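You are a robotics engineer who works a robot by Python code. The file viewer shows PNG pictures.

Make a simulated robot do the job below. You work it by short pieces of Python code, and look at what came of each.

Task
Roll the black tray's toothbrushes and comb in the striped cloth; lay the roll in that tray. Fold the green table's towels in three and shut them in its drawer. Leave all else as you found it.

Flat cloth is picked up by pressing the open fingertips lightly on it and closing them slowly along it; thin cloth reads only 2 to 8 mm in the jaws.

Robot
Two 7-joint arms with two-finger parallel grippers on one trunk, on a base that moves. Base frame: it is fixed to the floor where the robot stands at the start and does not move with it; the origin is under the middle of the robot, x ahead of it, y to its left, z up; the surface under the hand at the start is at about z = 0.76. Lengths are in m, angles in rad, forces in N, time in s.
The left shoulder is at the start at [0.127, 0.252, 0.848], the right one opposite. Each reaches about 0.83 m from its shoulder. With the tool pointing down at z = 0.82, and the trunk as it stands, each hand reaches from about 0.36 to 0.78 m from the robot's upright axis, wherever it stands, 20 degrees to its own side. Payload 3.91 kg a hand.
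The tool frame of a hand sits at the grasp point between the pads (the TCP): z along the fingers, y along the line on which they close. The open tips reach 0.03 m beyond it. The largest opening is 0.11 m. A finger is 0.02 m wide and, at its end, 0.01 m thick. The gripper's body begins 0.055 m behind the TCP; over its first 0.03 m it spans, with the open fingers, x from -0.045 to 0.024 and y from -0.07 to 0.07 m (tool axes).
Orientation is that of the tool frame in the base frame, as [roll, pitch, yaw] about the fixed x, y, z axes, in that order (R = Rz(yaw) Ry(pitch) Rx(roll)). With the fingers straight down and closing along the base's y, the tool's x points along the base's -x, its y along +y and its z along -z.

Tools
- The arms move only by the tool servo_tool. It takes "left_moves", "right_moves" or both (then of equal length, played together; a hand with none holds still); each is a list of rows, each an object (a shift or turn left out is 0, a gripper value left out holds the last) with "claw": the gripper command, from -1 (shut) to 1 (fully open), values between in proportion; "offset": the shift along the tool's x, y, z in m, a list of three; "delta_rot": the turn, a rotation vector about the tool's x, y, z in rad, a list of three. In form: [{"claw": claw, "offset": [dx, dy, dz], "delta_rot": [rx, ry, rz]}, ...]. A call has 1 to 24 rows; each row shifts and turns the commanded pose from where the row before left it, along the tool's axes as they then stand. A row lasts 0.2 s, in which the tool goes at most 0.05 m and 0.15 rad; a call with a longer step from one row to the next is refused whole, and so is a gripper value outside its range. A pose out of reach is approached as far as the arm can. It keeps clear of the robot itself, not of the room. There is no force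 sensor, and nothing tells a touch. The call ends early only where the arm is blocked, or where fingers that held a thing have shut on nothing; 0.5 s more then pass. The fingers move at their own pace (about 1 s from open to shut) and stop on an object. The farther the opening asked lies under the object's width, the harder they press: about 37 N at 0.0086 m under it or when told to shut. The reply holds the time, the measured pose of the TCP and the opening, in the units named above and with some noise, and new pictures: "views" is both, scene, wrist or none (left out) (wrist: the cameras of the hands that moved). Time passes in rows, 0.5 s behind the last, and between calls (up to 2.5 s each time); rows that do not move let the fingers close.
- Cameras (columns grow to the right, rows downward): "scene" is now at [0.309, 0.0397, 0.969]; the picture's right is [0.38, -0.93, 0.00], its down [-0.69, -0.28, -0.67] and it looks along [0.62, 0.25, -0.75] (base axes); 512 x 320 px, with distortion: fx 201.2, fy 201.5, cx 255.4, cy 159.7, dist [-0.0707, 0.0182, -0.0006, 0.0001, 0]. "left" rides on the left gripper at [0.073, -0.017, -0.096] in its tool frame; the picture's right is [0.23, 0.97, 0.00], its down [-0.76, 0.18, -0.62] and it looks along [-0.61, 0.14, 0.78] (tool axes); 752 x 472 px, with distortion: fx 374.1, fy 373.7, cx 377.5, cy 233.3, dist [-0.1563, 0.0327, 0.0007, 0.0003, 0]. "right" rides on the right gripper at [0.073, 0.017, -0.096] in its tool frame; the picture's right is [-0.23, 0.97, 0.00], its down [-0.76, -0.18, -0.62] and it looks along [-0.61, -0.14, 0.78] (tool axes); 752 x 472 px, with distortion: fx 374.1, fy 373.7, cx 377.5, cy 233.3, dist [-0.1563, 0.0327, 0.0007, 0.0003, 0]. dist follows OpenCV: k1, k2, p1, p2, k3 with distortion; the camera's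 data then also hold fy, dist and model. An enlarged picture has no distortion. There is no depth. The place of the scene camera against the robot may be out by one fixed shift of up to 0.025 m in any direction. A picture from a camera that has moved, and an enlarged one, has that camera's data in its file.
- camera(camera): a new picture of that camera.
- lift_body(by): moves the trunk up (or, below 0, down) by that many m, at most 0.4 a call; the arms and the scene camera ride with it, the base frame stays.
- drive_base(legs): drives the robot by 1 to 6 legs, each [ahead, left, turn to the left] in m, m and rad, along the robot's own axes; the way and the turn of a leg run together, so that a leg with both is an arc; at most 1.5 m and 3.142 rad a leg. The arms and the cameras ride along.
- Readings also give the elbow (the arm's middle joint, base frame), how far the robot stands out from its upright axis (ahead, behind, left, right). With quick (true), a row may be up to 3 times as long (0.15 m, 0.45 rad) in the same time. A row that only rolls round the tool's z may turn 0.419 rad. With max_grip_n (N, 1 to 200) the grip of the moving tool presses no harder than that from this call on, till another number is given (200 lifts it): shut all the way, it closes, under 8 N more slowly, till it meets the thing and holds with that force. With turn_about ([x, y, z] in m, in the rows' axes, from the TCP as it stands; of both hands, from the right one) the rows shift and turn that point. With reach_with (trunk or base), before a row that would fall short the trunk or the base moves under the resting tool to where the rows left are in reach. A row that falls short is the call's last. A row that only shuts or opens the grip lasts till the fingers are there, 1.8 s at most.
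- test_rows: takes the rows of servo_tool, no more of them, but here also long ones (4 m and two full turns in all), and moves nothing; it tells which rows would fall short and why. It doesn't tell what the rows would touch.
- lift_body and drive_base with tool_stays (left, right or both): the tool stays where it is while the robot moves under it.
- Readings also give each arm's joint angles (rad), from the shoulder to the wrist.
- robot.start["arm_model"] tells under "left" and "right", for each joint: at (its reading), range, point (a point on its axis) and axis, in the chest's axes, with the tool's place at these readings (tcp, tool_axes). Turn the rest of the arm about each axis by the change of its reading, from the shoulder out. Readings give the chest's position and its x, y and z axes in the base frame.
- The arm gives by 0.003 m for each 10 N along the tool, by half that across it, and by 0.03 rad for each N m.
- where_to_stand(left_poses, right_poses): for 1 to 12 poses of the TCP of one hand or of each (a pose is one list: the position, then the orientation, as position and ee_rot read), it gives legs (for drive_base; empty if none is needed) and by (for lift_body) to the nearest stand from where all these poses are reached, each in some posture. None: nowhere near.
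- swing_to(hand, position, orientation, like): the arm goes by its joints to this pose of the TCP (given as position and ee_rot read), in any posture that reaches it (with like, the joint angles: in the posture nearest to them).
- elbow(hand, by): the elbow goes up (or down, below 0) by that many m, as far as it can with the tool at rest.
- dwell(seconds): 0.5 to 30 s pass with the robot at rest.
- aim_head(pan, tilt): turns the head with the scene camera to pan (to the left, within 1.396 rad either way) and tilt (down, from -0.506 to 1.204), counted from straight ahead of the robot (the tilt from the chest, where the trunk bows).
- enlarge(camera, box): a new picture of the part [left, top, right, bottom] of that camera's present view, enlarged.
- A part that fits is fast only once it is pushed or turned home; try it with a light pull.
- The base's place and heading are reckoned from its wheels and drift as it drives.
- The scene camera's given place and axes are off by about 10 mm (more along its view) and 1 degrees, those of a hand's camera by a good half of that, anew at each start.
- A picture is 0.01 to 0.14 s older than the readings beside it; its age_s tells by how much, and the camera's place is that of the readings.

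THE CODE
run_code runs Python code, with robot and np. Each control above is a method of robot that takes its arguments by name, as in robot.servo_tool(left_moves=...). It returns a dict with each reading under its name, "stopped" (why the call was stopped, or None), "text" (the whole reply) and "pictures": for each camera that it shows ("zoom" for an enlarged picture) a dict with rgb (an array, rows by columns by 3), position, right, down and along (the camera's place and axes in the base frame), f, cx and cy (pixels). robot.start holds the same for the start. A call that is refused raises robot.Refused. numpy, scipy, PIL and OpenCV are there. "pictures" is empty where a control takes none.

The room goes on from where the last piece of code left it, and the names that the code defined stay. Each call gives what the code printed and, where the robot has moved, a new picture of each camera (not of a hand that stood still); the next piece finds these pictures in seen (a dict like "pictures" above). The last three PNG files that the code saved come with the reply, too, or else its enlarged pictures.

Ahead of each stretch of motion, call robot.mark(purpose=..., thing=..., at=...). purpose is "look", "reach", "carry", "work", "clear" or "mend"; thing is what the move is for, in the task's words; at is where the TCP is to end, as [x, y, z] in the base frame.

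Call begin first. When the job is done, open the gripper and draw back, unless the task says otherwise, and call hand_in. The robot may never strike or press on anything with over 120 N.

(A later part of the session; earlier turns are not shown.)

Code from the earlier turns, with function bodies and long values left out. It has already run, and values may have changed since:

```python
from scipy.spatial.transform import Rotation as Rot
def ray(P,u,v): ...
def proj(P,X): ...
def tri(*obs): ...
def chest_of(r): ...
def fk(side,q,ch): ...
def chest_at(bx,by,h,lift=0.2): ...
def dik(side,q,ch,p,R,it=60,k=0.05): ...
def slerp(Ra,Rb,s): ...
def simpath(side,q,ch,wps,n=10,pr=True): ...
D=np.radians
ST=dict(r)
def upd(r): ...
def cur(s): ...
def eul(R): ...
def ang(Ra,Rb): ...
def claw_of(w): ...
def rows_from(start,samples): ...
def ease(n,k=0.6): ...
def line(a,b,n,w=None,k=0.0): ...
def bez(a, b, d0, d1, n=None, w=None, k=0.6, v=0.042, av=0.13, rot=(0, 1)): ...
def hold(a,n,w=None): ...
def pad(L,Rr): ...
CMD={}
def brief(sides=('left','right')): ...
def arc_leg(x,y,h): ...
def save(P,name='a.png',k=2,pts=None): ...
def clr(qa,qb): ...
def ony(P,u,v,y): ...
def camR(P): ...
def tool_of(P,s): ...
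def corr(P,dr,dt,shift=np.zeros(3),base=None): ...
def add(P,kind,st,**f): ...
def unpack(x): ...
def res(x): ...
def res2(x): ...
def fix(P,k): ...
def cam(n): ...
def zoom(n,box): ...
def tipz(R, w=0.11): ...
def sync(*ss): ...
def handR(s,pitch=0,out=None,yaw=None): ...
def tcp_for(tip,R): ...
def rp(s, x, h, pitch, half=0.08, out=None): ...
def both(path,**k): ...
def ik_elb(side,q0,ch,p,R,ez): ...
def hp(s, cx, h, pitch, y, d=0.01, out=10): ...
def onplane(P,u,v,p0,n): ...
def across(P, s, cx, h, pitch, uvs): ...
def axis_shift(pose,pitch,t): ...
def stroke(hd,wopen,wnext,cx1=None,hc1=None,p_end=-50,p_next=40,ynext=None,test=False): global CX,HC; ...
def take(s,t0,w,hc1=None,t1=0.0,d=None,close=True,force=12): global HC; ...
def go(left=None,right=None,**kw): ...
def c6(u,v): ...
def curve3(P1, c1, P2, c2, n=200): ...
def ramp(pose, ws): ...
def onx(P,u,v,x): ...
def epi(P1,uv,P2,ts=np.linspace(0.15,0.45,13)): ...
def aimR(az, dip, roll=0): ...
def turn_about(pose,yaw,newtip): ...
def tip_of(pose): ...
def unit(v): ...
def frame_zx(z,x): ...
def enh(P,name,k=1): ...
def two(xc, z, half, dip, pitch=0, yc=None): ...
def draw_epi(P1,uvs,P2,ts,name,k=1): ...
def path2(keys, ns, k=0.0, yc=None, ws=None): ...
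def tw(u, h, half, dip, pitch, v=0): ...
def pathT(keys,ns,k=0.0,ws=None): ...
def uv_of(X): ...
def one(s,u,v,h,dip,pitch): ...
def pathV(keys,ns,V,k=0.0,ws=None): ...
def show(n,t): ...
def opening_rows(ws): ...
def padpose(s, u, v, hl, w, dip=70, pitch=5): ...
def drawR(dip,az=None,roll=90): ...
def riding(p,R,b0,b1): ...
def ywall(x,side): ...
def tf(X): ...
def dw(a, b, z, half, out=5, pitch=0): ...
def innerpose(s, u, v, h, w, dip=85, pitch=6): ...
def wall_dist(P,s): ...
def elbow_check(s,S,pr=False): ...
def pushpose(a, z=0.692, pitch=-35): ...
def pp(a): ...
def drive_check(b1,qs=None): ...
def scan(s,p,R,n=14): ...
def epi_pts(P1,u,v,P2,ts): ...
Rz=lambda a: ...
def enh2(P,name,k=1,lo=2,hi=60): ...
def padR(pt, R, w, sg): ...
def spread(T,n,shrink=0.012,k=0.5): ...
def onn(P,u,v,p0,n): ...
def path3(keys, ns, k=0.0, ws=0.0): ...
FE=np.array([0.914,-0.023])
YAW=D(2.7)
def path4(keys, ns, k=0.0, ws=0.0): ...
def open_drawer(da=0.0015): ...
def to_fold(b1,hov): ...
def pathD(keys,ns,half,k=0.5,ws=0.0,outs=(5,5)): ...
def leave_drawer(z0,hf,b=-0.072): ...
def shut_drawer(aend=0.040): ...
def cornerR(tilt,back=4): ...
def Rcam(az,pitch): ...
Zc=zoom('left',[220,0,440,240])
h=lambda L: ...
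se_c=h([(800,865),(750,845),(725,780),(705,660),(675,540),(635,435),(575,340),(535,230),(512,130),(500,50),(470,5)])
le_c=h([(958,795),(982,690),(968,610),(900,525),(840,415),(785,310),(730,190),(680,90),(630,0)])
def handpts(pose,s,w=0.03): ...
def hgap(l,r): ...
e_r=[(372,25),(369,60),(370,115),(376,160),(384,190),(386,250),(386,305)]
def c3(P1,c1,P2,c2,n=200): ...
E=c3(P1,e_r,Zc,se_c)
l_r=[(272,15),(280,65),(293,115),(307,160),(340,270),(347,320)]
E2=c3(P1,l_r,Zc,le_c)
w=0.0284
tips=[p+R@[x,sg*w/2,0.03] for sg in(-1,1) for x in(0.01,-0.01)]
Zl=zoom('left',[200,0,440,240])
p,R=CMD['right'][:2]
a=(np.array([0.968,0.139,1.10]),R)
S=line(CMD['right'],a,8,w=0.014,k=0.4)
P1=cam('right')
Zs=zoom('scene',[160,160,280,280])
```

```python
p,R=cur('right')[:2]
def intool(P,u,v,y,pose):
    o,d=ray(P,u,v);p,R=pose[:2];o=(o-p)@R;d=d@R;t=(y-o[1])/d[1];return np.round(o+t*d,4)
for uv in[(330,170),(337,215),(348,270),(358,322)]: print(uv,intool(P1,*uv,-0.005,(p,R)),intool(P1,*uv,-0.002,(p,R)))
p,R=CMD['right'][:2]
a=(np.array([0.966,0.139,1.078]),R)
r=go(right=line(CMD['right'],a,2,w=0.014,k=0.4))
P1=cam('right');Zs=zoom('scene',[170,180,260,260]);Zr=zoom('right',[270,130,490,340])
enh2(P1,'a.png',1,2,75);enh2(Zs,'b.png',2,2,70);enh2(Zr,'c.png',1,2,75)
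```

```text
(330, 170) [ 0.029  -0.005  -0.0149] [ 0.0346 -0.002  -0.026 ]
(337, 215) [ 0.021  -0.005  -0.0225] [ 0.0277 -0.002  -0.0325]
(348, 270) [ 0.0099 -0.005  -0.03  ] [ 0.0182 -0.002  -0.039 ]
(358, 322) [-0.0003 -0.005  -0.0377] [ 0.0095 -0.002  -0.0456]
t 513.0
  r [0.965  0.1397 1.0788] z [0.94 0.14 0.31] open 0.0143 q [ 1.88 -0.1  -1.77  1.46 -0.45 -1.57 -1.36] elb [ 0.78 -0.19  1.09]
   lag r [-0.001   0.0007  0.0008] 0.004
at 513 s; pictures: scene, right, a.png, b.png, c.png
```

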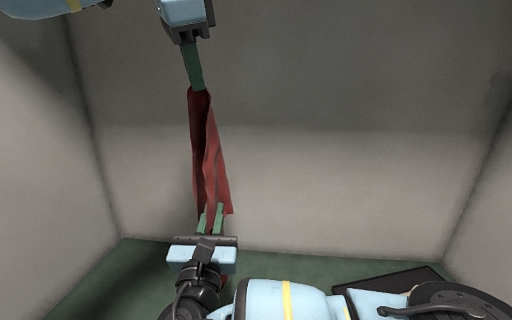

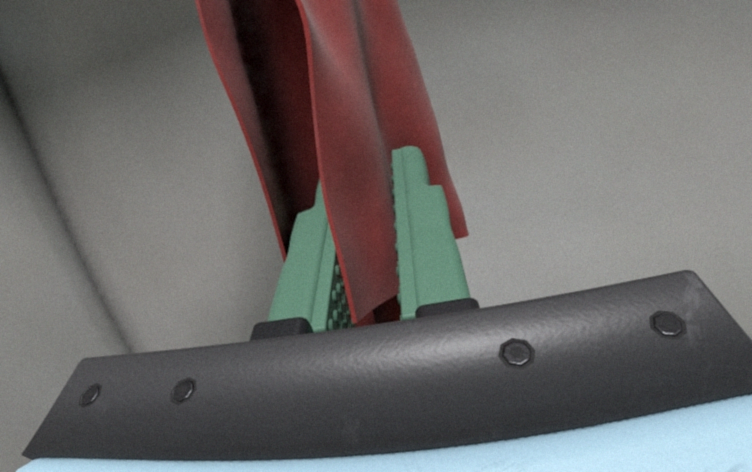

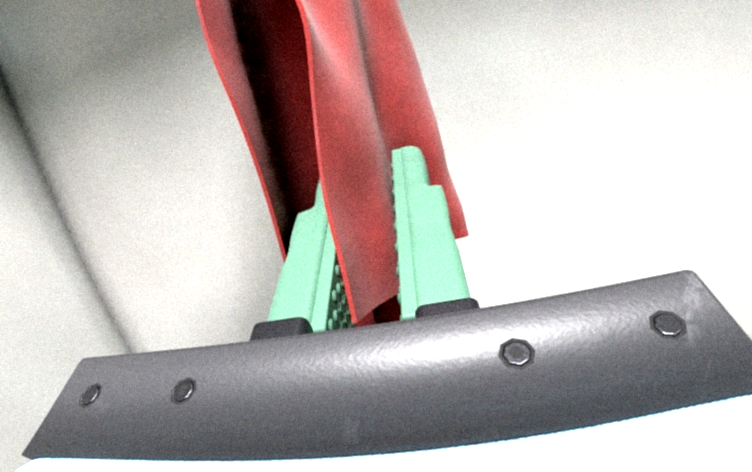

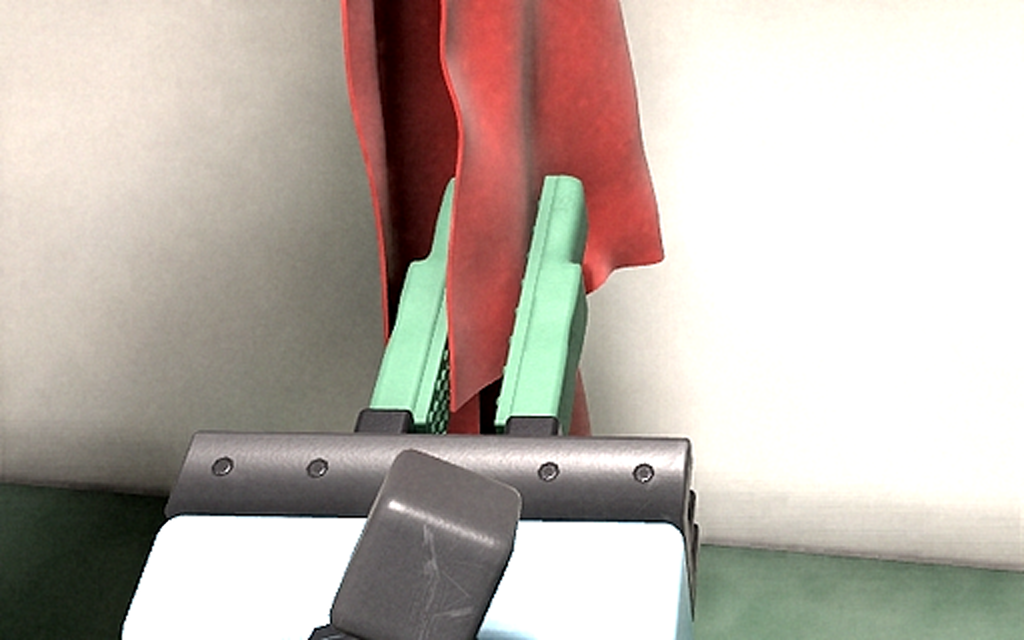

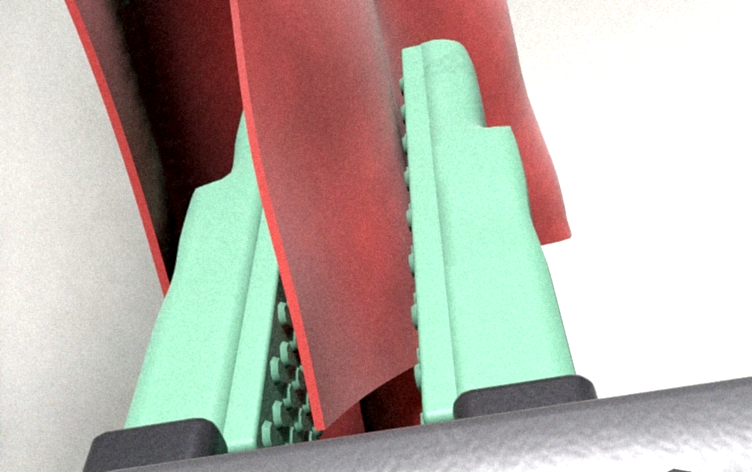

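```python
p,R=cur('right')[:2]
X,e=tri((Zr,322,431),(Zs,227,205.5));print(np.round(X,4),e,np.round((X-p)@R,4))
for uv in[(236,20),(250,130),(275,250),(298,345),(322,431),(365,395),(415,368)]: print(uv,[intool(Zr,*uv,y,(p,R)) for y in(-0.007,-0.005,0.0,0.007)])
# check of scene camera against finger features
w=0.0143
pts=[p+R@[0.01,w/2,0.03],p+R@[0.01,-w/2,0.03]]
print(proj(Zs,pts)*2,proj(Zr,pts))
print(tri((Zr,402,48),(Zs,273,88.5)), pts[0])
```

```text
[0.95   0.1483 1.0521] [0.0009, 0.0009] [-0.0212 -0.0106 -0.0212]
(236, 20) [array([ 0.0342, -0.007 , -0.0068]), array([ 0.0371, -0.005 , -0.014 ]), array([ 0.0443,  0.    , -0.0322]), array([ 0.0543,  0.007 , -0.0576])]
(250, 130) [array([ 0.0256, -0.007 , -0.0167]), array([ 0.0292, -0.005 , -0.0231]), array([ 0.0382, -0.    , -0.0392]), array([ 0.0508,  0.007 , -0.0617])]
(275, 250) [array([ 0.0142, -0.007 , -0.024 ]), array([ 0.0188, -0.005 , -0.0298]), array([ 0.0301,  0.    , -0.0444]), array([ 0.046 ,  0.007 , -0.0647])]
(298, 345) [array([ 0.004, -0.007, -0.029]), array([ 0.0094, -0.005 , -0.0344]), array([ 0.0229,  0.    , -0.0479]), array([ 0.0418,  0.007 , -0.0668])]
(322, 431) [array([-0.007 , -0.007 , -0.0328]), array([-0.0007, -0.005 , -0.0379]), array([ 0.0151,  0.    , -0.0506]), array([ 0.0372,  0.007 , -0.0684])]
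(365, 395) [array([-0.0281, -0.007 , -0.0101]), array([-0.02  , -0.005 , -0.0171]), array([ 0.0002,  0.    , -0.0345]), array([ 0.0285,  0.007 , -0.059 ])]
(415, 368) [array([-0.0777, -0.007 ,  0.0387]), array([-0.0654, -0.005 ,  0.0277]), array([-0.0349,  0.    ,  0.    ]), array([ 0.0079,  0.007 , -0.0387])]
[[539.5043 175.1856]
 [486.3286 174.3743]] [[396.3661  41.9869]
 [312.1741  60.2632]]
(array([0.993 , 0.1355, 1.0961]), [0.0004, 0.0004]) [0.9912 0.1362 1.0976]
at 513 s; pictures: none, as the robot has not moved
```

```python
p,R=CMD['right'][:2]
a=(p+R@[-0.007,0,-0.019],R)
r=go(right=line(CMD['right'],a,2,w=0.014,k=0.4))
Zs=zoom('scene',[170,180,260,260]);Zr=zoom('right',[270,130,490,340])
enh2(Zs,'b.png',2,2,70);enh2(Zr,'c.png',1,2,75)
```

```text
t 513.9
  r [0.9495 0.1369 1.0665] z [0.94 0.14 0.31] open 0.0143 q [ 1.86 -0.1  -1.79  1.51 -0.47 -1.62 -1.36] elb [ 0.78 -0.19  1.08]
   lag r [-0.0007  0.0001  0.001 ] 0.005
at 514 s; pictures: scene, right, b.png, c.png
```

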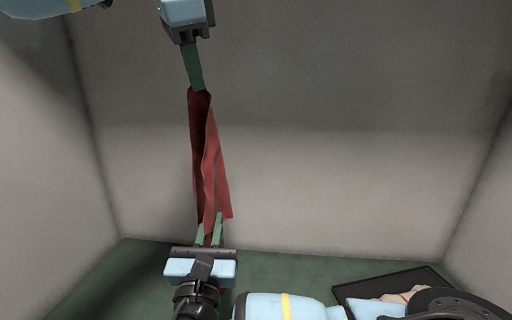

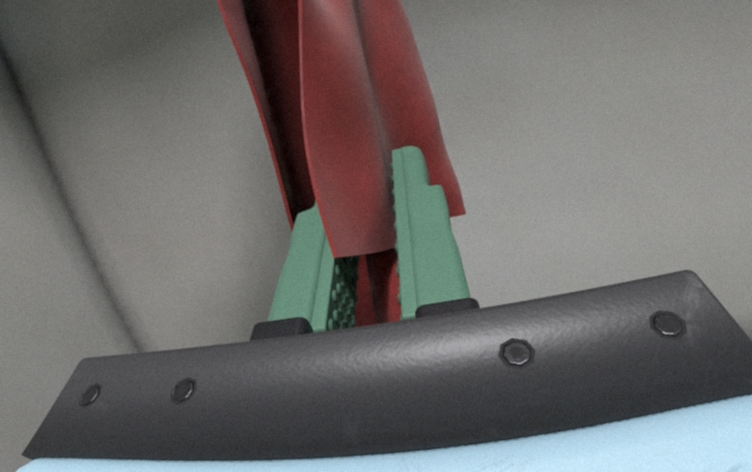

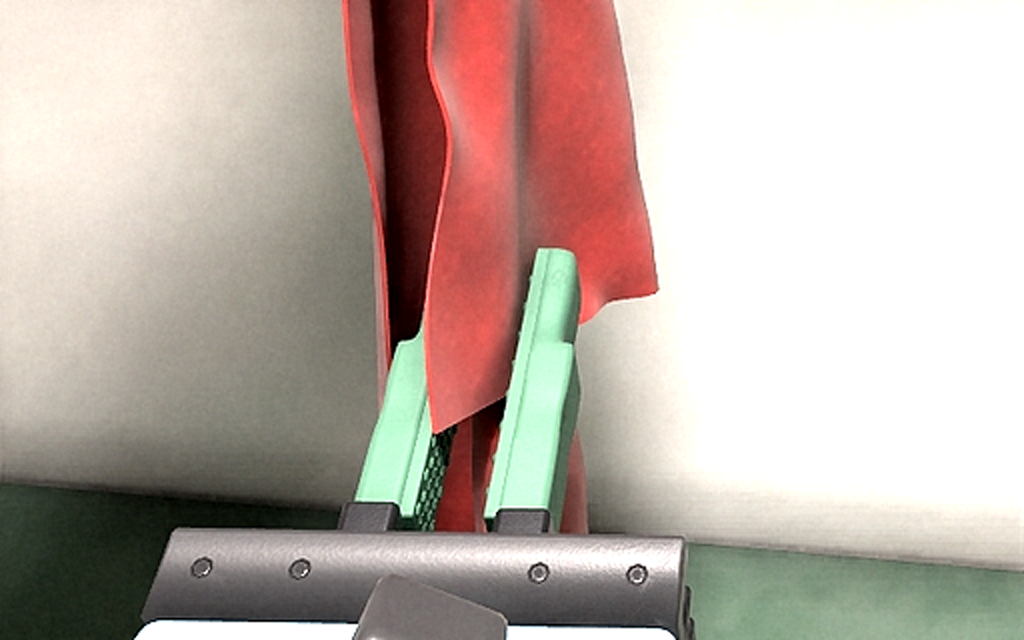

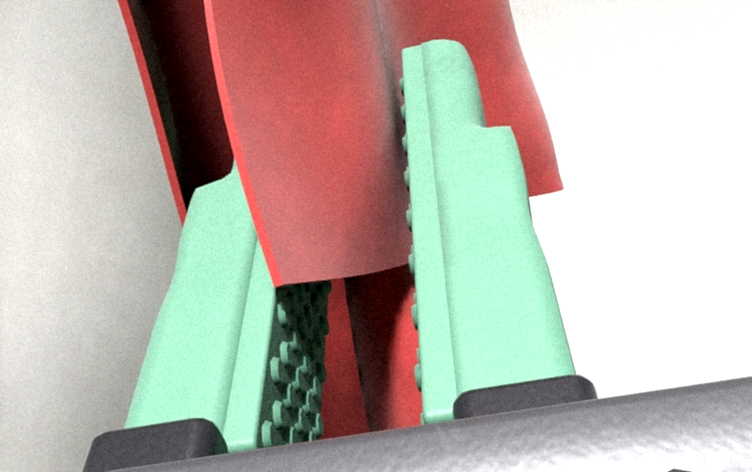

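```python
p,R=cur('right')[:2]
X,e=tri((Zr,277,286),(Zs,217,216.5));print(np.round(X,4),e,np.round((X-p)@R,4))
for nm,a_,b_ in[('right tip top inner',(402,48),(537/2,249/2)),('right base top inner',(424,422),(486/2,517/2)),('left step',(196,189),(398/2,342/2)),('right step',(511,127),(572/2,343/2))]:
    X,e=tri((Zr,*a_),(Zs,*b_));print(nm,e,np.round((X-p)@R,4))
for uv in[(210,20),(228,130),(255,220),(277,286),(345,278),(408,264)]: print(uv,[intool(Zr,*uv,y,(p,R)) for y in(-0.012,-0.009,-0.007,0.0,0.007)])
for uv in[(434,433),(470,413),(505,396)]: print(uv,[intool(Zs,uv[0]/2,uv[1]/2,y,(p,R)) for y in(-0.012,-0.009,-0.007,0.0,0.007)])
print('left pad top edge',[intool(Zr,*uv,-0.0072,(p,R)) for uv in[(276,290),(262,380),(250,445)]])
```

```text
[0.926  0.1426 1.0665] [0.0007, 0.0007] [ 0.0069 -0.009  -0.0213]
right tip top inner [0.0002, 0.0002] [0.0081 0.0076 0.0313]
right base top inner [0.0, 0.0] [-0.0046  0.0053 -0.0356]
left step [0.0009, 0.0009] [ 0.0072 -0.0233  0.0028]
right step [0.0004, 0.0004] [0.0067 0.0212 0.0038]
(210, 20) [array([ 0.0328, -0.012 , -0.0011]), array([ 0.0366, -0.009 , -0.0109]), array([ 0.0391, -0.007 , -0.0174]), array([ 0.0479,  0.    , -0.04  ]), array([ 0.0567,  0.007 , -0.0627])]
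(228, 130) [array([ 0.0226, -0.012 , -0.0101]), array([ 0.0275, -0.009 , -0.0189]), array([ 0.0307, -0.007 , -0.0248]), array([ 0.042 ,  0.    , -0.0453]), array([ 0.0533,  0.007 , -0.0658])]
(255, 220) [array([ 0.0113, -0.012 , -0.0134]), array([ 0.0173, -0.009 , -0.0219]), array([ 0.0213, -0.007 , -0.0275]), array([ 0.0354,  0.    , -0.0472]), array([ 0.0495,  0.007 , -0.0668])]
(277, 286) [array([ 0.0016, -0.012 , -0.0152]), array([ 0.0086, -0.009 , -0.0235]), array([ 0.0133, -0.007 , -0.029 ]), array([ 0.0298,  0.    , -0.0482]), array([ 0.0462,  0.007 , -0.0675])]
(345, 278) [array([-0.0301, -0.012 ,  0.0207]), array([-0.0197, -0.009 ,  0.0086]), array([-0.0128, -0.007 ,  0.0006]), array([ 0.0114,  0.    , -0.0274]), array([ 0.0356,  0.007 , -0.0554])]
(408, 264) [array([-0.1029, -0.012 ,  0.1064]), array([-0.0849, -0.009 ,  0.0854]), array([-0.0729, -0.007 ,  0.0713]), array([-0.0308,  0.    ,  0.0223]), array([ 0.0112,  0.007 , -0.0267])]
(434, 433) [array([-0.0066, -0.012 , -0.0131]), array([ 0.0043, -0.009 , -0.0197]), array([ 0.0116, -0.007 , -0.024 ]), array([ 0.037 ,  0.    , -0.0393]), array([ 0.0623,  0.007 , -0.0546])]
(470, 413) [array([-0.0373, -0.012 ,  0.0114]), array([-0.0255, -0.009 ,  0.0041]), array([-0.0176, -0.007 , -0.0008]), array([ 0.01  ,  0.    , -0.0178]), array([ 0.0376,  0.007 , -0.0348])]
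(505, 396) [array([-0.0743, -0.012 ,  0.0401]), array([-0.0613, -0.009 ,  0.0319]), array([-0.0527, -0.007 ,  0.0264]), array([-0.0224,  0.    ,  0.0073]), array([ 0.0079,  0.007 , -0.0118])]
left pad top edge [array([ 0.013 , -0.0072, -0.0292]), array([ 0.0134, -0.0072, -0.0422]), array([ 0.014 , -0.0072, -0.0501])]
at 514 s; pictures: none, as the robot has not moved
```

```python
p,R=CMD['right'][:2]
a=(p+R@[0.010,0,-0.02],R)
r=go(right=line(CMD['right'],a,2,w=0.014,k=0.4))
Zs=zoom('scene',[170,180,260,260]);Zr=zoom('right',[270,130,490,340])
enh2(Zs,'b.png',2,2,70);enh2(Zr,'c.png',1,2,75)
```

```text
t 515.3
  r [0.9278 0.1334 1.0697] z [0.94 0.14 0.31] open 0.0143 q [ 1.88 -0.09 -1.8   1.59 -0.46 -1.69 -1.38] elb [ 0.78 -0.19  1.08]
   lag r [-0.0006 -0.0003  0.0009] 0.004
at 515 s; pictures: scene, right, b.png, c.png
```

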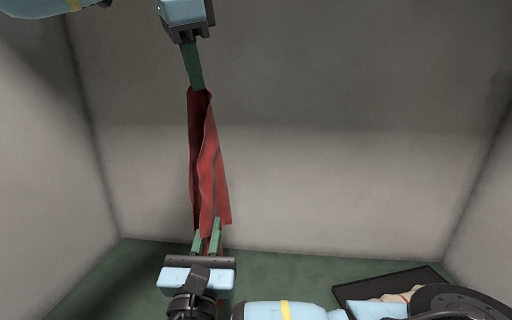

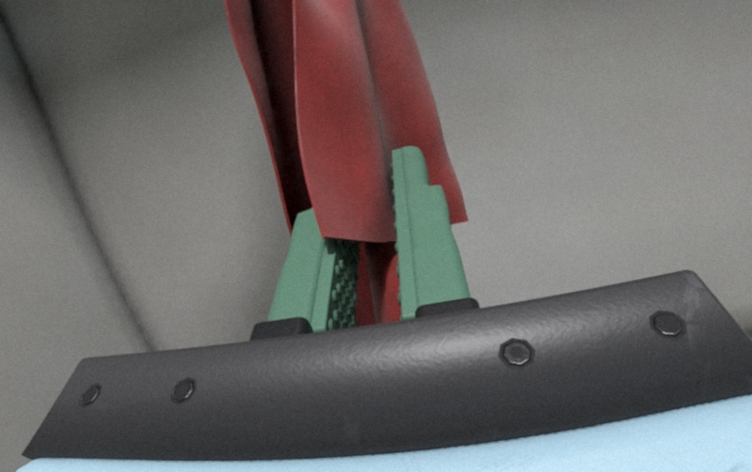

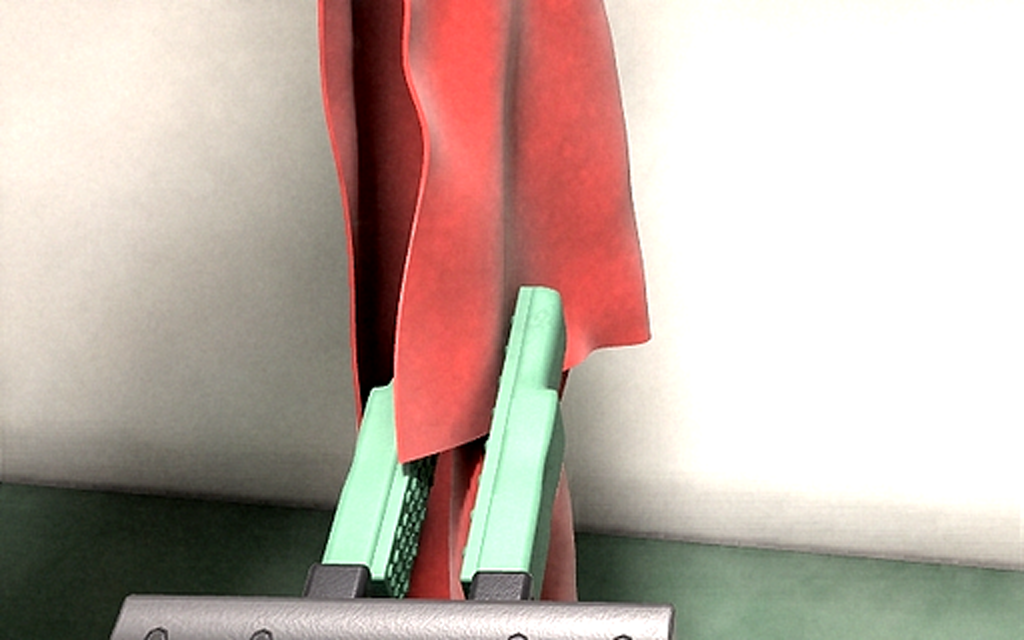

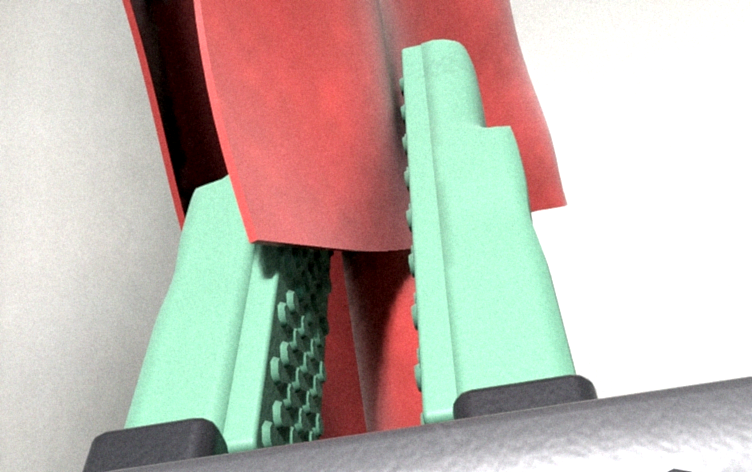

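```python
p,R=CMD['right'][:2]
a=(p+R@[0.002,0,-0.008],R)
r=go(right=[(a[0],R,0.014)]+hold(a,1,0.0))
Zs=zoom('scene',[160,180,250,270]);Zr=zoom('right',[270,130,490,340])
enh2(Zs,'b.png',2,2,70);enh2(Zr,'c.png',1,2,75)
```

```text
t 517.1
  r [0.9199 0.1325 1.0696] z [0.94 0.13 0.31] open 0.0029 q [ 1.87 -0.09 -1.8   1.62 -0.47 -1.72 -1.4 ] elb [ 0.78 -0.19  1.08]
   lag r [-0.0003 -0.0001  0.0014] 0.004
at 517 s; pictures: scene, right, b.png, c.png
```

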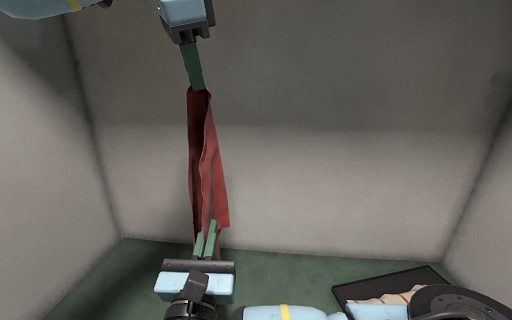

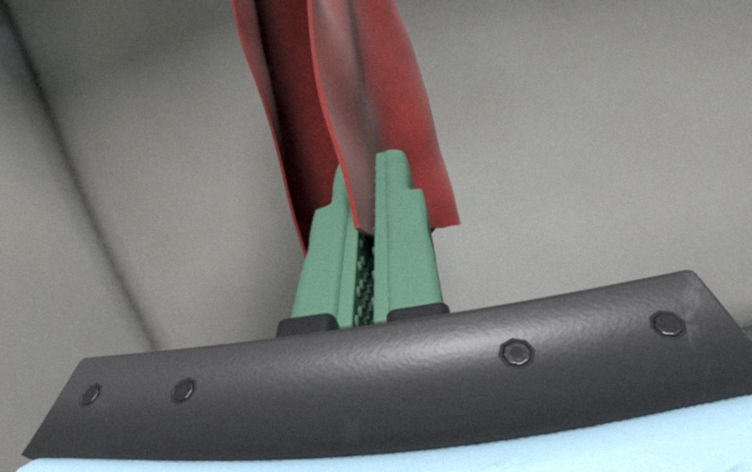

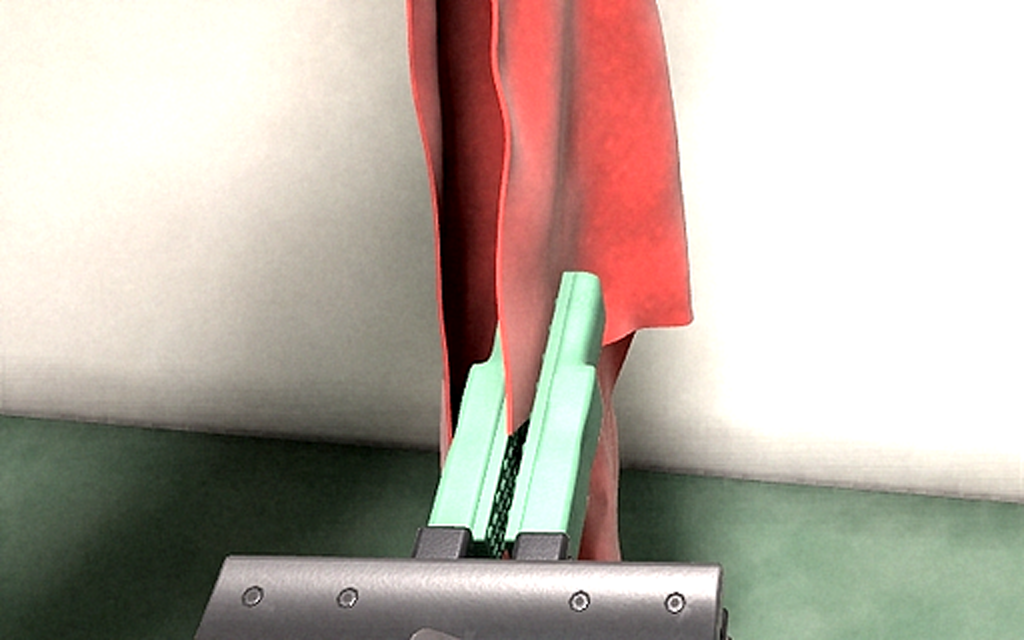

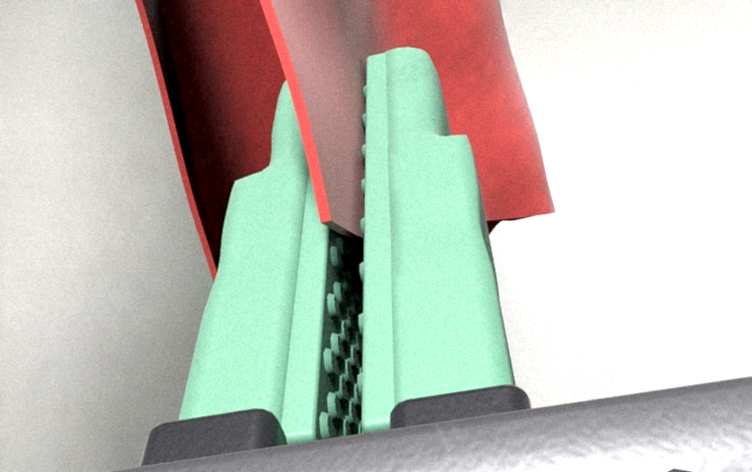

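```python
print(ST['robot x, y, heading'],chest_of(ST))
```

```text
[0.3831, -0.0178, 0.053] (array([ 0.4293, -0.0181,  1.1478]), array([[ 0.893 , -0.0537,  0.4468],
       [ 0.0481,  0.9986,  0.024 ],
       [-0.4474,  0.    ,  0.8943]]))
at 517 s; pictures: none, as the robot has not moved
```

```python
LROLL=180.
def pose2(s,x,z,half,dip,pitch,yc,dx=0,dz=0):
    p,R=two(x,z,half,dip,pitch,yc)[s]
    if s=='left': R=R@Rot.from_euler('z',D(LROLL)).as_matrix()
    return p+np.array([dx*np.cos(YAW),dx*np.sin(YAW),dz]),R
def poseu(s,u,h,half,dip,pitch,v):
    c=FE-u*np.array([np.cos(YAW),np.sin(YAW)])+v*np.array([-np.sin(YAW),np.cos(YAW)]);return pose2(s,c[0],0.761+h,half,dip,pitch,c[1])
FE_save=FE.copy();FE=np.array([0.89,-0.024])
b1=(0.236,-0.026,0.087);b0=ST['robot x, y, heading']
for LROLL in(165,180,195):
    print('LROLL',LROLL)
    q=np.array(ST['left_joint angles']);ch=chest_of(ST)
    q=simpath('left',q,ch,[pose2('left',0.93,1.33,0.131,48,0,-0.015)],n=20)
    ch=chest_at(*b0,0.2)
    q,_,_,_=dik('left',q,ch,*pose2('left',0.93,1.24,0.131,48,0,-0.015))
    q=simpath('left',q,ch,[pose2('left',0.885,1.125,0.131,52,0,-0.015),pose2('left',0.81,1.035,0.133,58,-6,-0.022)])
    ch=chest_at(*b1,0.2)
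    q=simpath('left',q,ch,[pose2('left',0.607,0.997,0.133,60,-4,-0.033),pose2('left',0.556,0.905,0.136,66,10,-0.033),poseu('left',0.305,0.122,0.136,64,20,0),poseu('left',0.245,0.088,0.136,62,30,0),poseu('left',0.18,0.016,0.136,58,38,0)])
```

```text
LROLL 165
l [0.923 0.136 1.348] q [ 2.54  0.44 -1.29  0.94 -0.86  1.73  2.68] err 0.000 elb [0.7  0.36 1.3 ] y 0.31..0.36
l [0.878 0.134 1.145] q [ 2.57  0.74 -1.44  1.6  -0.85  1.41  2.83] err 0.000 elb [0.68 0.45 1.17] y 0.39..0.45
l [0.8   0.127 1.056] q [ 2.68  0.91 -1.66  2.11 -1.    1.13  2.98] err 0.001 elb [0.63 0.49 1.17] y 0.46..0.49
l [0.598 0.115 1.019] q [ 2.89  0.89 -1.93  2.29 -0.95  0.94  2.98] err 0.008 elb [0.45 0.49 1.2 ] y 0.49..0.49
l [0.554 0.115 0.928] q [ 2.9   0.75 -2.23  2.38 -0.89  0.8   2.98] err 0.007 elb [0.47 0.46 1.22] y 0.46..0.49
l [0.588 0.111 0.904] q [ 2.65  0.74 -2.13  2.17 -0.79  0.93  2.88] err 0.000 elb [0.51 0.46 1.17] y 0.46..0.46
l [0.651 0.115 0.868] q [ 2.43  0.64 -2.08  1.82 -0.65  1.11  2.69] err 0.000 elb [0.55 0.43 1.12] y 0.43..0.45
l [0.719 0.12  0.793] q [ 2.16  0.49 -2.02  1.35 -0.57  1.29  2.48] err 0.000 elb [0.59 0.39 1.04] y 0.39..0.43
LROLL 180
l [0.923 0.136 1.348] q [ 2.51  0.43 -1.23  0.94 -0.91  1.75  2.44] err 0.000 elb [0.7  0.36 1.29] y 0.31..0.36
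l [0.878 0.134 1.145] q [ 2.49  0.73 -1.32  1.6  -0.91  1.46  2.61] err 0.000 elb [0.69 0.45 1.15] y 0.39..0.45
l [0.8   0.127 1.056] q [ 2.48  0.91 -1.43  2.11 -1.09  1.24  2.79] err 0.000 elb [0.65 0.49 1.13] y 0.46..0.49
l [0.598 0.115 1.019] q [ 2.51  0.92 -1.5   2.29 -1.12  1.16  2.91] err 0.000 elb [0.48 0.5  1.14] y 0.49..0.50
l [0.554 0.115 0.928] q [ 2.44  0.89 -1.73  2.38 -1.14  1.1   2.97] err 0.000 elb [0.49 0.49 1.12] y 0.49..0.50
l [0.588 0.111 0.904] q [ 2.39  0.82 -1.82  2.17 -0.98  1.1   2.79] err 0.000 elb [0.51 0.47 1.11] y 0.47..0.49
l [0.651 0.115 0.868] q [ 2.26  0.7  -1.85  1.82 -0.81  1.21  2.55] err 0.000 elb [0.55 0.45 1.08] y 0.45..0.47
l [0.719 0.12  0.793] q [ 2.05  0.53 -1.84  1.35 -0.71  1.35  2.31] err 0.000 elb [0.58 0.4  1.02] y 0.40..0.44
LROLL 195
l [0.923 0.136 1.348] q [ 2.49  0.42 -1.18  0.94 -0.94  1.77  2.19] err 0.000 elb [0.7  0.36 1.29] y 0.31..0.36
l [0.878 0.134 1.145] q [ 2.43  0.72 -1.24  1.6  -0.96  1.5   2.38] err 0.000 elb [0.69 0.45 1.14] y 0.39..0.45
l [0.8   0.127 1.056] q [ 2.39  0.9  -1.32  2.11 -1.13  1.3   2.56] err 0.000 elb [0.66 0.49 1.12] y 0.45..0.49
l [0.598 0.115 1.019] q [ 2.39  0.91 -1.37  2.29 -1.16  1.23  2.68] err 0.000 elb [0.49 0.5  1.11] y 0.49..0.50
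l [0.554 0.115 0.928] q [ 2.3   0.89 -1.56  2.38 -1.19  1.19  2.75] err 0.000 elb [0.5  0.49 1.09] y 0.49..0.50
l [0.588 0.111 0.904] q [ 2.23  0.83 -1.64  2.17 -1.06  1.19  2.59] err 0.000 elb [0.52 0.48 1.07] y 0.48..0.49
l [0.651 0.115 0.868] q [ 2.14  0.72 -1.68  1.82 -0.91  1.29  2.36] err 0.000 elb [0.54 0.45 1.05] y 0.45..0.48
l [0.719 0.12  0.793] q [ 1.97  0.54 -1.7   1.35 -0.82  1.4   2.11] err 0.000 elb [0.57 0.4  1.  ] y 0.40..0.45
at 517 s; pictures: none, as the robot has not moved
```

```python
def simc(side,q,ch,wps,n=8,pr=True):
    for p,R in wps:
        p0,R0,_,_=fk(side,q,ch);m=9;em=0
        for s in np.linspace(0,1,n+1)[1:]:
            q,e,er,pts=dik(side,q,ch,p0+(np.array(p)-p0)*s,slerp(R0,R,s),it=12,k=0.02);em=max(em,e,er*0.2)
            m=min(m,min(wall_dist(P_,side)-rad for P_,rad in((pts[3],0.075),(pts[3]*0.7+pts[5]*0.3,0.07),(pts[3]*0.4+pts[5]*0.6,0.06),(pts[5],0.06))))
        if pr: print(side[0],np.round(p,3),'q',np.round(q,2),'err %.3f'%em,'elb',np.round(pts[3],2),'wall %.3f'%m)
    return q
for LROLL in(183,190):
  for dips in([52,58,66,70,76,72,66,62],):
    print('LROLL',LROLL)
    q=np.array(ST['left_joint angles']);ch=chest_of(ST)
    q=simc('left',q,ch,[pose2('left',0.93,1.33,0.131,dips[0],0,-0.02)],n=20)
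    ch=chest_at(*b0,0.2)
    q,_,_,_=dik('left',q,ch,*pose2('left',0.93,1.24,0.131,dips[0],0,-0.02))
    q=simc('left',q,ch,[pose2('left',0.885,1.125,0.131,dips[1],0,-0.02),pose2('left',0.81,1.035,0.133,dips[2],-6,-0.027)])
    ch=chest_at(*b1,0.2)
    q=simc('left',q,ch,[pose2('left',0.607,0.997,0.133,dips[3],-4,-0.038),pose2('left',0.556,0.905,0.136,dips[4],10,-0.04),poseu('left',0.305,0.122,0.136,dips[5],20,-0.005),poseu('left',0.245,0.088,0.136,dips[6],30,-0.005),poseu('left',0.18,0.016,0.136,dips[7],38,-0.005)])
q=np.array(ST['right_joint angles']);ch=chest_of(ST);dips=[63,68,76,80,87,84,80,77]
q=simc('right',q,ch,[pose2('right',0.93,1.33,0.131,dips[0],0,-0.02,0,-0.035)],n=20)
ch=chest_at(*b0,0.2)
q,_,_,_=dik('right',q,ch,*pose2('right',0.93,1.24,0.131,dips[0],0,-0.02,0,-0.035))
q=simc('right',q,ch,[pose2('right',0.885,1.125,0.131,dips[1],0,-0.02,0,-0.035),pose2('right',0.81,1.035,0.133,dips[2],-6,-0.027,0,-0.035)])
ch=chest_at(*b1,0.2)
q=simc('right',q,ch,[pose2('right',0.607,0.997,0.133,dips[3],-4,-0.038,0,-0.035),pose2('right',0.556,0.905,0.136,dips[4],10,-0.04,0,-0.035),poseu('right',0.305,0.09,0.136,dips[5],20,-0.005),poseu('right',0.26,0.06,0.136,dips[6],30,-0.005),poseu('right',0.215,0.016,0.136,dips[7],38,-0.005)])
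```

```text
LROLL 183
l [0.923 0.129 1.35 ] q [ 2.49  0.36 -1.12  0.89 -1.04  1.84  2.41] err 0.000 elb [0.71 0.34 1.29] wall 0.174
l [0.878 0.127 1.147] q [ 2.43  0.64 -1.2   1.57 -1.03  1.61  2.64] err 0.000 elb [0.71 0.43 1.14] wall 0.088
l [0.8   0.118 1.058] q [ 2.42  0.79 -1.3   2.07 -1.17  1.44  2.86] err 0.000 elb [0.68 0.47 1.13] wall 0.047
l [0.598 0.105 1.021] q [ 2.47  0.78 -1.41  2.25 -1.17  1.37  2.98] err 0.002 elb [0.51 0.46 1.14] wall 0.035
l [0.554 0.103 0.93 ] q [ 2.57  0.72 -1.81  2.33 -1.1   1.16  2.98] err 0.002 elb [0.52 0.45 1.16] wall 0.040
l [0.588 0.102 0.906] q [ 2.45  0.7  -1.85  2.13 -0.98  1.17  2.79] err 0.000 elb [0.54 0.45 1.13] wall 0.055
l [0.652 0.108 0.869] q [ 2.28  0.65 -1.85  1.79 -0.83  1.25  2.53] err 0.000 elb [0.56 0.43 1.08] wall 0.059
l [0.72  0.113 0.794] q [ 2.07  0.48 -1.84  1.32 -0.74  1.39  2.28] err 0.000 elb [0.59 0.39 1.02] wall 0.078
LROLL 190
l [0.923 0.129 1.35 ] q [ 2.49  0.36 -1.11  0.89 -1.05  1.85  2.29] err 0.000 elb [0.71 0.34 1.29] wall 0.173
l [0.878 0.127 1.147] q [ 2.42  0.64 -1.18  1.57 -1.04  1.62  2.52] err 0.000 elb [0.71 0.43 1.14] wall 0.089
l [0.8   0.118 1.058] q [ 2.39  0.79 -1.27  2.07 -1.19  1.46  2.74] err 0.000 elb [0.68 0.47 1.12] wall 0.048
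l [0.598 0.105 1.021] q [ 2.41  0.77 -1.35  2.25 -1.19  1.41  2.88] err 0.000 elb [0.52 0.46 1.13] wall 0.036
l [0.554 0.103 0.93 ] q [ 2.31  0.74 -1.54  2.33 -1.2   1.35  2.96] err 0.000 elb [0.54 0.46 1.1 ] wall 0.042
l [0.588 0.102 0.906] q [ 2.23  0.73 -1.6   2.13 -1.09  1.32  2.76] err 0.000 elb [0.54 0.45 1.08] wall 0.050
l [0.652 0.108 0.869] q [ 2.11  0.67 -1.64  1.79 -0.96  1.36  2.5 ] err 0.000 elb [0.55 0.44 1.04] wall 0.053
l [0.72  0.113 0.794] q [ 1.96  0.5  -1.67  1.32 -0.88  1.46  2.23] err 0.000 elb [0.58 0.39 1.  ] wall 0.073
r [ 0.937 -0.164  1.325] q [ 2.37  0.31 -0.76  0.84  1.74 -1.99 -2.98] err 0.177 elb [ 0.76 -0.34  1.27] wall 0.070
r [ 0.892 -0.162  1.121] q [ 2.1   0.52 -0.68  1.59  1.79 -1.99 -2.98] err 0.108 elb [ 0.78 -0.4   1.06] wall 0.123
r [ 0.814 -0.167  1.032] q [ 1.9   0.66 -0.69  2.12  1.73 -1.99 -2.98] err 0.064 elb [ 0.76 -0.44  1.01] wall 0.082
r [ 0.611 -0.176  0.995] q [ 1.84  0.74 -0.72  2.36  1.81 -1.99 -2.98] err 0.024 elb [ 0.61 -0.46  1.  ] wall 0.073
r [ 0.568 -0.177  0.903] q [ 1.7   0.78 -0.94  2.43  1.78 -1.94 -2.98] err 0.012 elb [ 0.59 -0.47  0.96] wall 0.063
r [ 0.602 -0.182  0.883] q [ 1.53  0.74 -0.82  2.21  1.78 -1.99 -2.98] err 0.046 elb [ 0.58 -0.46  0.92] wall 0.065
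r [ 0.652 -0.182  0.85 ] q [ 1.46  0.67 -0.8   1.9   1.77 -1.99 -2.98] err 0.086 elb [ 0.58 -0.44  0.9 ] wall 0.075
r [ 0.7   -0.181  0.804] q [ 1.46  0.58 -0.84  1.55  1.72 -1.99 -2.98] err 0.129 elb [ 0.59 -0.41  0.89] wall 0.095
at 517 s; pictures: none, as the robot has not moved
```

```python
LROLL=188.
ch=chest_of(ST);q0=np.array(ST['right_joint angles'])
TR=pose2('right',0.93,1.33,0.131,63,0,-0.02,0,-0.035);TL=pose2('left',0.93,1.33,0.131,52,0,-0.02)
qt,e,er,_=dik('right',np.array([2.49,0.36,-1.12,0.89,-1.04,1.84,-0.73]),ch,*TR);print(np.round(qt,2),e,er)
def desc(R):
    z=R[:,2];az=np.degrees(np.arctan2(z[1],z[0]));dip=np.degrees(np.arcsin(-z[2]));R0=aimR(az,dip);roll=np.degrees(Rot.from_matrix(R0.T@R).as_rotvec()[2]);return np.round([az,dip,roll],0)
for s in np.linspace(0,1,11):
    q=q0+(qt-q0)*s;p,R,pts,_=fk('right',q,ch);print('%.1f'%s,np.round(p+R[:,2]*0.03,3),desc(R),np.round(q,2))
print(desc(TR[1]))
```

```text
[ 2.52  0.44 -1.22  0.94 -1.09  1.96 -0.74] 1.1936261936767948e-05 6.0554675483868564e-05
0.0 [0.948 0.137 1.079] [  8. -18.   0.] [ 1.87 -0.09 -1.8   1.62 -0.47 -1.72 -1.4 ]
0.1 [0.979 0.175 1.127] [ 23. -22.  -2.] [ 1.94 -0.04 -1.75  1.55 -0.53 -1.35 -1.33]
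0.2 [0.996 0.203 1.171] [ 38. -22.  -8.] [ 2.    0.01 -1.69  1.48 -0.59 -0.98 -1.26]
0.3 [1.003 0.218 1.206] [ 52. -19. -14.] [ 2.07  0.07 -1.63  1.41 -0.65 -0.61 -1.2 ]
0.4 [1.006 0.217 1.23 ] [ 63. -12. -20.] [ 2.13  0.12 -1.57  1.35 -0.72 -0.25 -1.13]
0.5 [1.006 0.198 1.245] [ 71.  -2. -23.] [ 2.2   0.17 -1.51  1.28 -0.78  0.12 -1.07]
0.6 [1.005 0.16  1.253] [ 76.  10. -25.] [ 2.26  0.23 -1.45  1.21 -0.84  0.49 -1.  ]
0.7 [1.001 0.103 1.259] [ 79.  23. -24.] [ 2.33  0.28 -1.4   1.14 -0.9   0.85 -0.94]
0.8 [0.991 0.03  1.267] [ 81.  37. -20.] [ 2.39  0.33 -1.34  1.08 -0.97  1.22 -0.87]
0.9 [ 0.97  -0.057  1.28 ] [ 84.  51. -14.] [ 2.46  0.39 -1.28  1.01 -1.03  1.59 -0.8 ]
1.0 [ 0.936 -0.151  1.298] [93. 63. -0.] [ 2.52  0.44 -1.22  0.94 -1.09  1.96 -0.74]
[93. 63.  0.]
at 517 s; pictures: none, as the robot has not moved
```

```python
from scipy.optimize import least_squares
TR=pose2('right',0.915,1.325,0.131,60,0,-0.02,0,-0.035);TL=pose2('left',0.915,1.325,0.131,50,0,-0.02)
qt,e,er,_=dik('right',qt,ch,*TR);print(np.round(qt,2),e,er)
tl0,tr0=tip_of(CMD['left']),tip_of(CMD['right']);tl1,tr1=tip_of(TL),tip_of(TR)
def plan_spread(n=22,k=0.4,pw=1.25,pr=True):
    SL=[];SR=[];q=q0.copy();prev=(CMD['right'][0],CMD['right'][1])
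    for s in ease(n,k):
        u=s**pw
        d0=tr0-tl0;d1=tr1-tl1;a=np.arccos(unit(d0)@unit(d1))
        d=(np.sin((1-u)*a)*unit(d0)+np.sin(u*a)*unit(d1))/np.sin(a)*(np.linalg.norm(d0)*(1-u**3)+np.linalg.norm(d1)*u**3)
        tl=tl0+(tl1-tl0)*u;tr=tl+d
        qn=q0+(qt-q0)*s
        def f(x):
            qq=np.r_[x,qn[4:]];p,R,_,_=fk('right',qq,ch);return np.r_[(p+R[:,2]*0.03-tr)*30,(x-qn[:4])*[0.3,0.3,1,0.3]]
        x=least_squares(f,q[:4]).x;q=np.r_[x,qn[4:]];p,R,pts,_=fk('right',q,ch)
        if s>0.999:R=TR[1]
        RL=slerp(CMD['left'][1],TL[1],u)
        SR.append((tcp_for(tr,R),R,0.0));SL.append((tcp_for(tl,RL),RL,0.0))
        if pr: print('%.2f'%s,np.round(tr,3),desc(R),np.round(q,2),'step %.3f %.3f'%(np.linalg.norm(SR[-1][0]-prev[0]),ang(prev[1],R)),'edge-finger %.0f'%np.degrees(np.arccos(unit(-d)@R[:,2])),'gap %.3f'%hgap(SL[-1],SR[-1]),'elb',np.round(pts[3],2))
        prev=SR[-1]
    return SL,SR
SL,SR=plan_spread(24,0.3)
go(left=SL,right=SR,test=True)
```

```text
[ 2.5   0.52 -1.21  1.08 -1.03  1.89 -0.67] 9.331402142023919e-06 4.671220201492888e-05
0.03 [0.948 0.132 1.078] [ 15. -17.   1.] [ 1.87 -0.   -1.79  1.72 -0.48 -1.61 -1.37] step 0.008 0.124 edge-finger 62 gap 0.222 elb [ 0.79 -0.22  1.08]
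0.06 [0.947 0.124 1.079] [ 21. -15.   1.] [ 1.87  0.09 -1.77  1.8  -0.5  -1.48 -1.35] step 0.011 0.115 edge-finger 62 gap 0.222 elb [ 0.79 -0.25  1.08]
0.10 [0.945 0.115 1.08 ] [ 27. -15.   2.] [ 1.86  0.19 -1.75  1.88 -0.52 -1.35 -1.32] step 0.012 0.108 edge-finger 62 gap 0.222 elb [ 0.79 -0.28  1.08]
0.14 [0.944 0.105 1.082] [ 33. -14.   2.] [ 1.86  0.28 -1.73  1.93 -0.54 -1.21 -1.29] step 0.013 0.102 edge-finger 61 gap 0.222 elb [ 0.79 -0.31  1.08]
0.18 [0.943 0.093 1.085] [ 38. -13.   2.] [ 1.85  0.37 -1.71  1.98 -0.57 -1.07 -1.26] step 0.015 0.097 edge-finger 60 gap 0.222 elb [ 0.78 -0.35  1.08]
0.22 [0.941 0.08  1.088] [ 44. -12.   2.] [ 1.85  0.46 -1.68  2.01 -0.59 -0.92 -1.23] step 0.016 0.093 edge-finger 59 gap 0.222 elb [ 0.77 -0.37  1.08]
0.27 [0.939 0.066 1.092] [ 49. -11.   0.] [ 1.86  0.55 -1.66  2.03 -0.62 -0.76 -1.2 ] step 0.017 0.091 edge-finger 57 gap 0.223 elb [ 0.76 -0.4   1.08]
0.31 [0.938 0.051 1.098] [ 54. -10.  -1.] [ 1.87  0.63 -1.63  2.04 -0.64 -0.59 -1.17] step 0.018 0.091 edge-finger 56 gap 0.224 elb [ 0.75 -0.43  1.09]
0.36 [0.936 0.036 1.104] [59. -8. -3.] [ 1.89  0.7  -1.61  2.04 -0.67 -0.43 -1.14] step 0.018 0.093 edge-finger 54 gap 0.226 elb [ 0.74 -0.45  1.1 ]
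0.40 [0.935 0.02  1.111] [63. -5. -6.] [ 1.92  0.77 -1.58  2.03 -0.69 -0.26 -1.1 ] step 0.019 0.096 edge-finger 53 gap 0.227 elb [ 0.73 -0.46  1.11]
0.45 [0.933 0.004 1.12 ] [67. -2. -8.] [ 1.95  0.82 -1.55  2.01 -0.72 -0.08 -1.07] step 0.020 0.100 edge-finger 53 gap 0.228 elb [ 0.72 -0.48  1.12]
0.50 [ 0.932 -0.012  1.129] [ 71.   2. -11.] [ 1.99  0.87 -1.52  1.98 -0.75  0.09 -1.03] step 0.020 0.103 edge-finger 53 gap 0.228 elb [ 0.71 -0.49  1.13]
0.55 [ 0.93  -0.028  1.14 ] [ 74.   7. -13.] [ 2.04  0.9  -1.49  1.95 -0.77  0.26 -1.  ] step 0.021 0.105 edge-finger 54 gap 0.227 elb [ 0.7  -0.5   1.14]
0.60 [ 0.929 -0.043  1.152] [ 76.  12. -15.] [ 2.09  0.91 -1.46  1.9  -0.8   0.43 -0.96] step 0.021 0.107 edge-finger 55 gap 0.227 elb [ 0.7  -0.5   1.15]
0.64 [ 0.928 -0.058  1.164] [ 78.  17. -17.] [ 2.14  0.92 -1.43  1.85 -0.83  0.6  -0.93] step 0.021 0.107 edge-finger 56 gap 0.227 elb [ 0.7  -0.5   1.17]
0.69 [ 0.927 -0.072  1.178] [ 79.  23. -18.] [ 2.19  0.9  -1.4   1.8  -0.85  0.77 -0.9 ] step 0.021 0.106 edge-finger 58 gap 0.228 elb [ 0.7  -0.5   1.18]
0.73 [ 0.926 -0.086  1.192] [ 80.  29. -19.] [ 2.24  0.88 -1.38  1.73 -0.88  0.93 -0.86] step 0.021 0.104 edge-finger 60 gap 0.230 elb [ 0.7  -0.49  1.19]
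0.78 [ 0.925 -0.098  1.206] [ 81.  34. -19.] [ 2.29  0.85 -1.35  1.66 -0.9   1.09 -0.83] step 0.020 0.101 edge-finger 62 gap 0.231 elb [ 0.71 -0.49  1.21]
0.82 [ 0.924 -0.11   1.221] [ 82.  40. -18.] [ 2.34  0.8  -1.32  1.59 -0.93  1.24 -0.8 ] step 0.020 0.097 edge-finger 63 gap 0.234 elb [ 0.71 -0.48  1.22]
0.86 [ 0.923 -0.12   1.236] [ 82.  45. -17.] [ 2.38  0.76 -1.29  1.5  -0.95  1.39 -0.77] step 0.019 0.092 edge-finger 65 gap 0.237 elb [ 0.72 -0.46  1.23]
0.90 [ 0.923 -0.129  1.251] [ 83.  50. -15.] [ 2.41  0.7  -1.27  1.41 -0.97  1.53 -0.74] step 0.018 0.088 edge-finger 66 gap 0.239 elb [ 0.72 -0.45  1.25]
0.94 [ 0.922 -0.138  1.266] [ 85.  54. -12.] [ 2.44  0.64 -1.25  1.31 -0.99  1.66 -0.72] step 0.017 0.083 edge-finger 66 gap 0.241 elb [ 0.73 -0.43  1.26]
0.97 [ 0.922 -0.145  1.28 ] [88. 57. -7.] [ 2.47  0.58 -1.23  1.2  -1.01  1.78 -0.69] step 0.016 0.080 edge-finger 66 gap 0.244 elb [ 0.73 -0.41  1.27]
1.00 [ 0.921 -0.151  1.294] [93. 60.  0.] [ 2.5   0.52 -1.21  1.08 -1.03  1.89 -0.67] step 0.015 0.078 edge-finger 66 gap 0.247 elb [ 0.73 -0.4   1.28]
left wall clearance 0.150 end q [ 2.46  0.44 -1.11  1.04 -1.    1.78  2.39] elbow [0.71 0.37 1.28]
right wall clearance 0.028 end q [ 2.57  0.54 -1.36  1.08 -0.93  1.83 -0.71] elbow [ 0.72 -0.4   1.3 ]
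every row is in reach
at 518 s; pictures: scene
```

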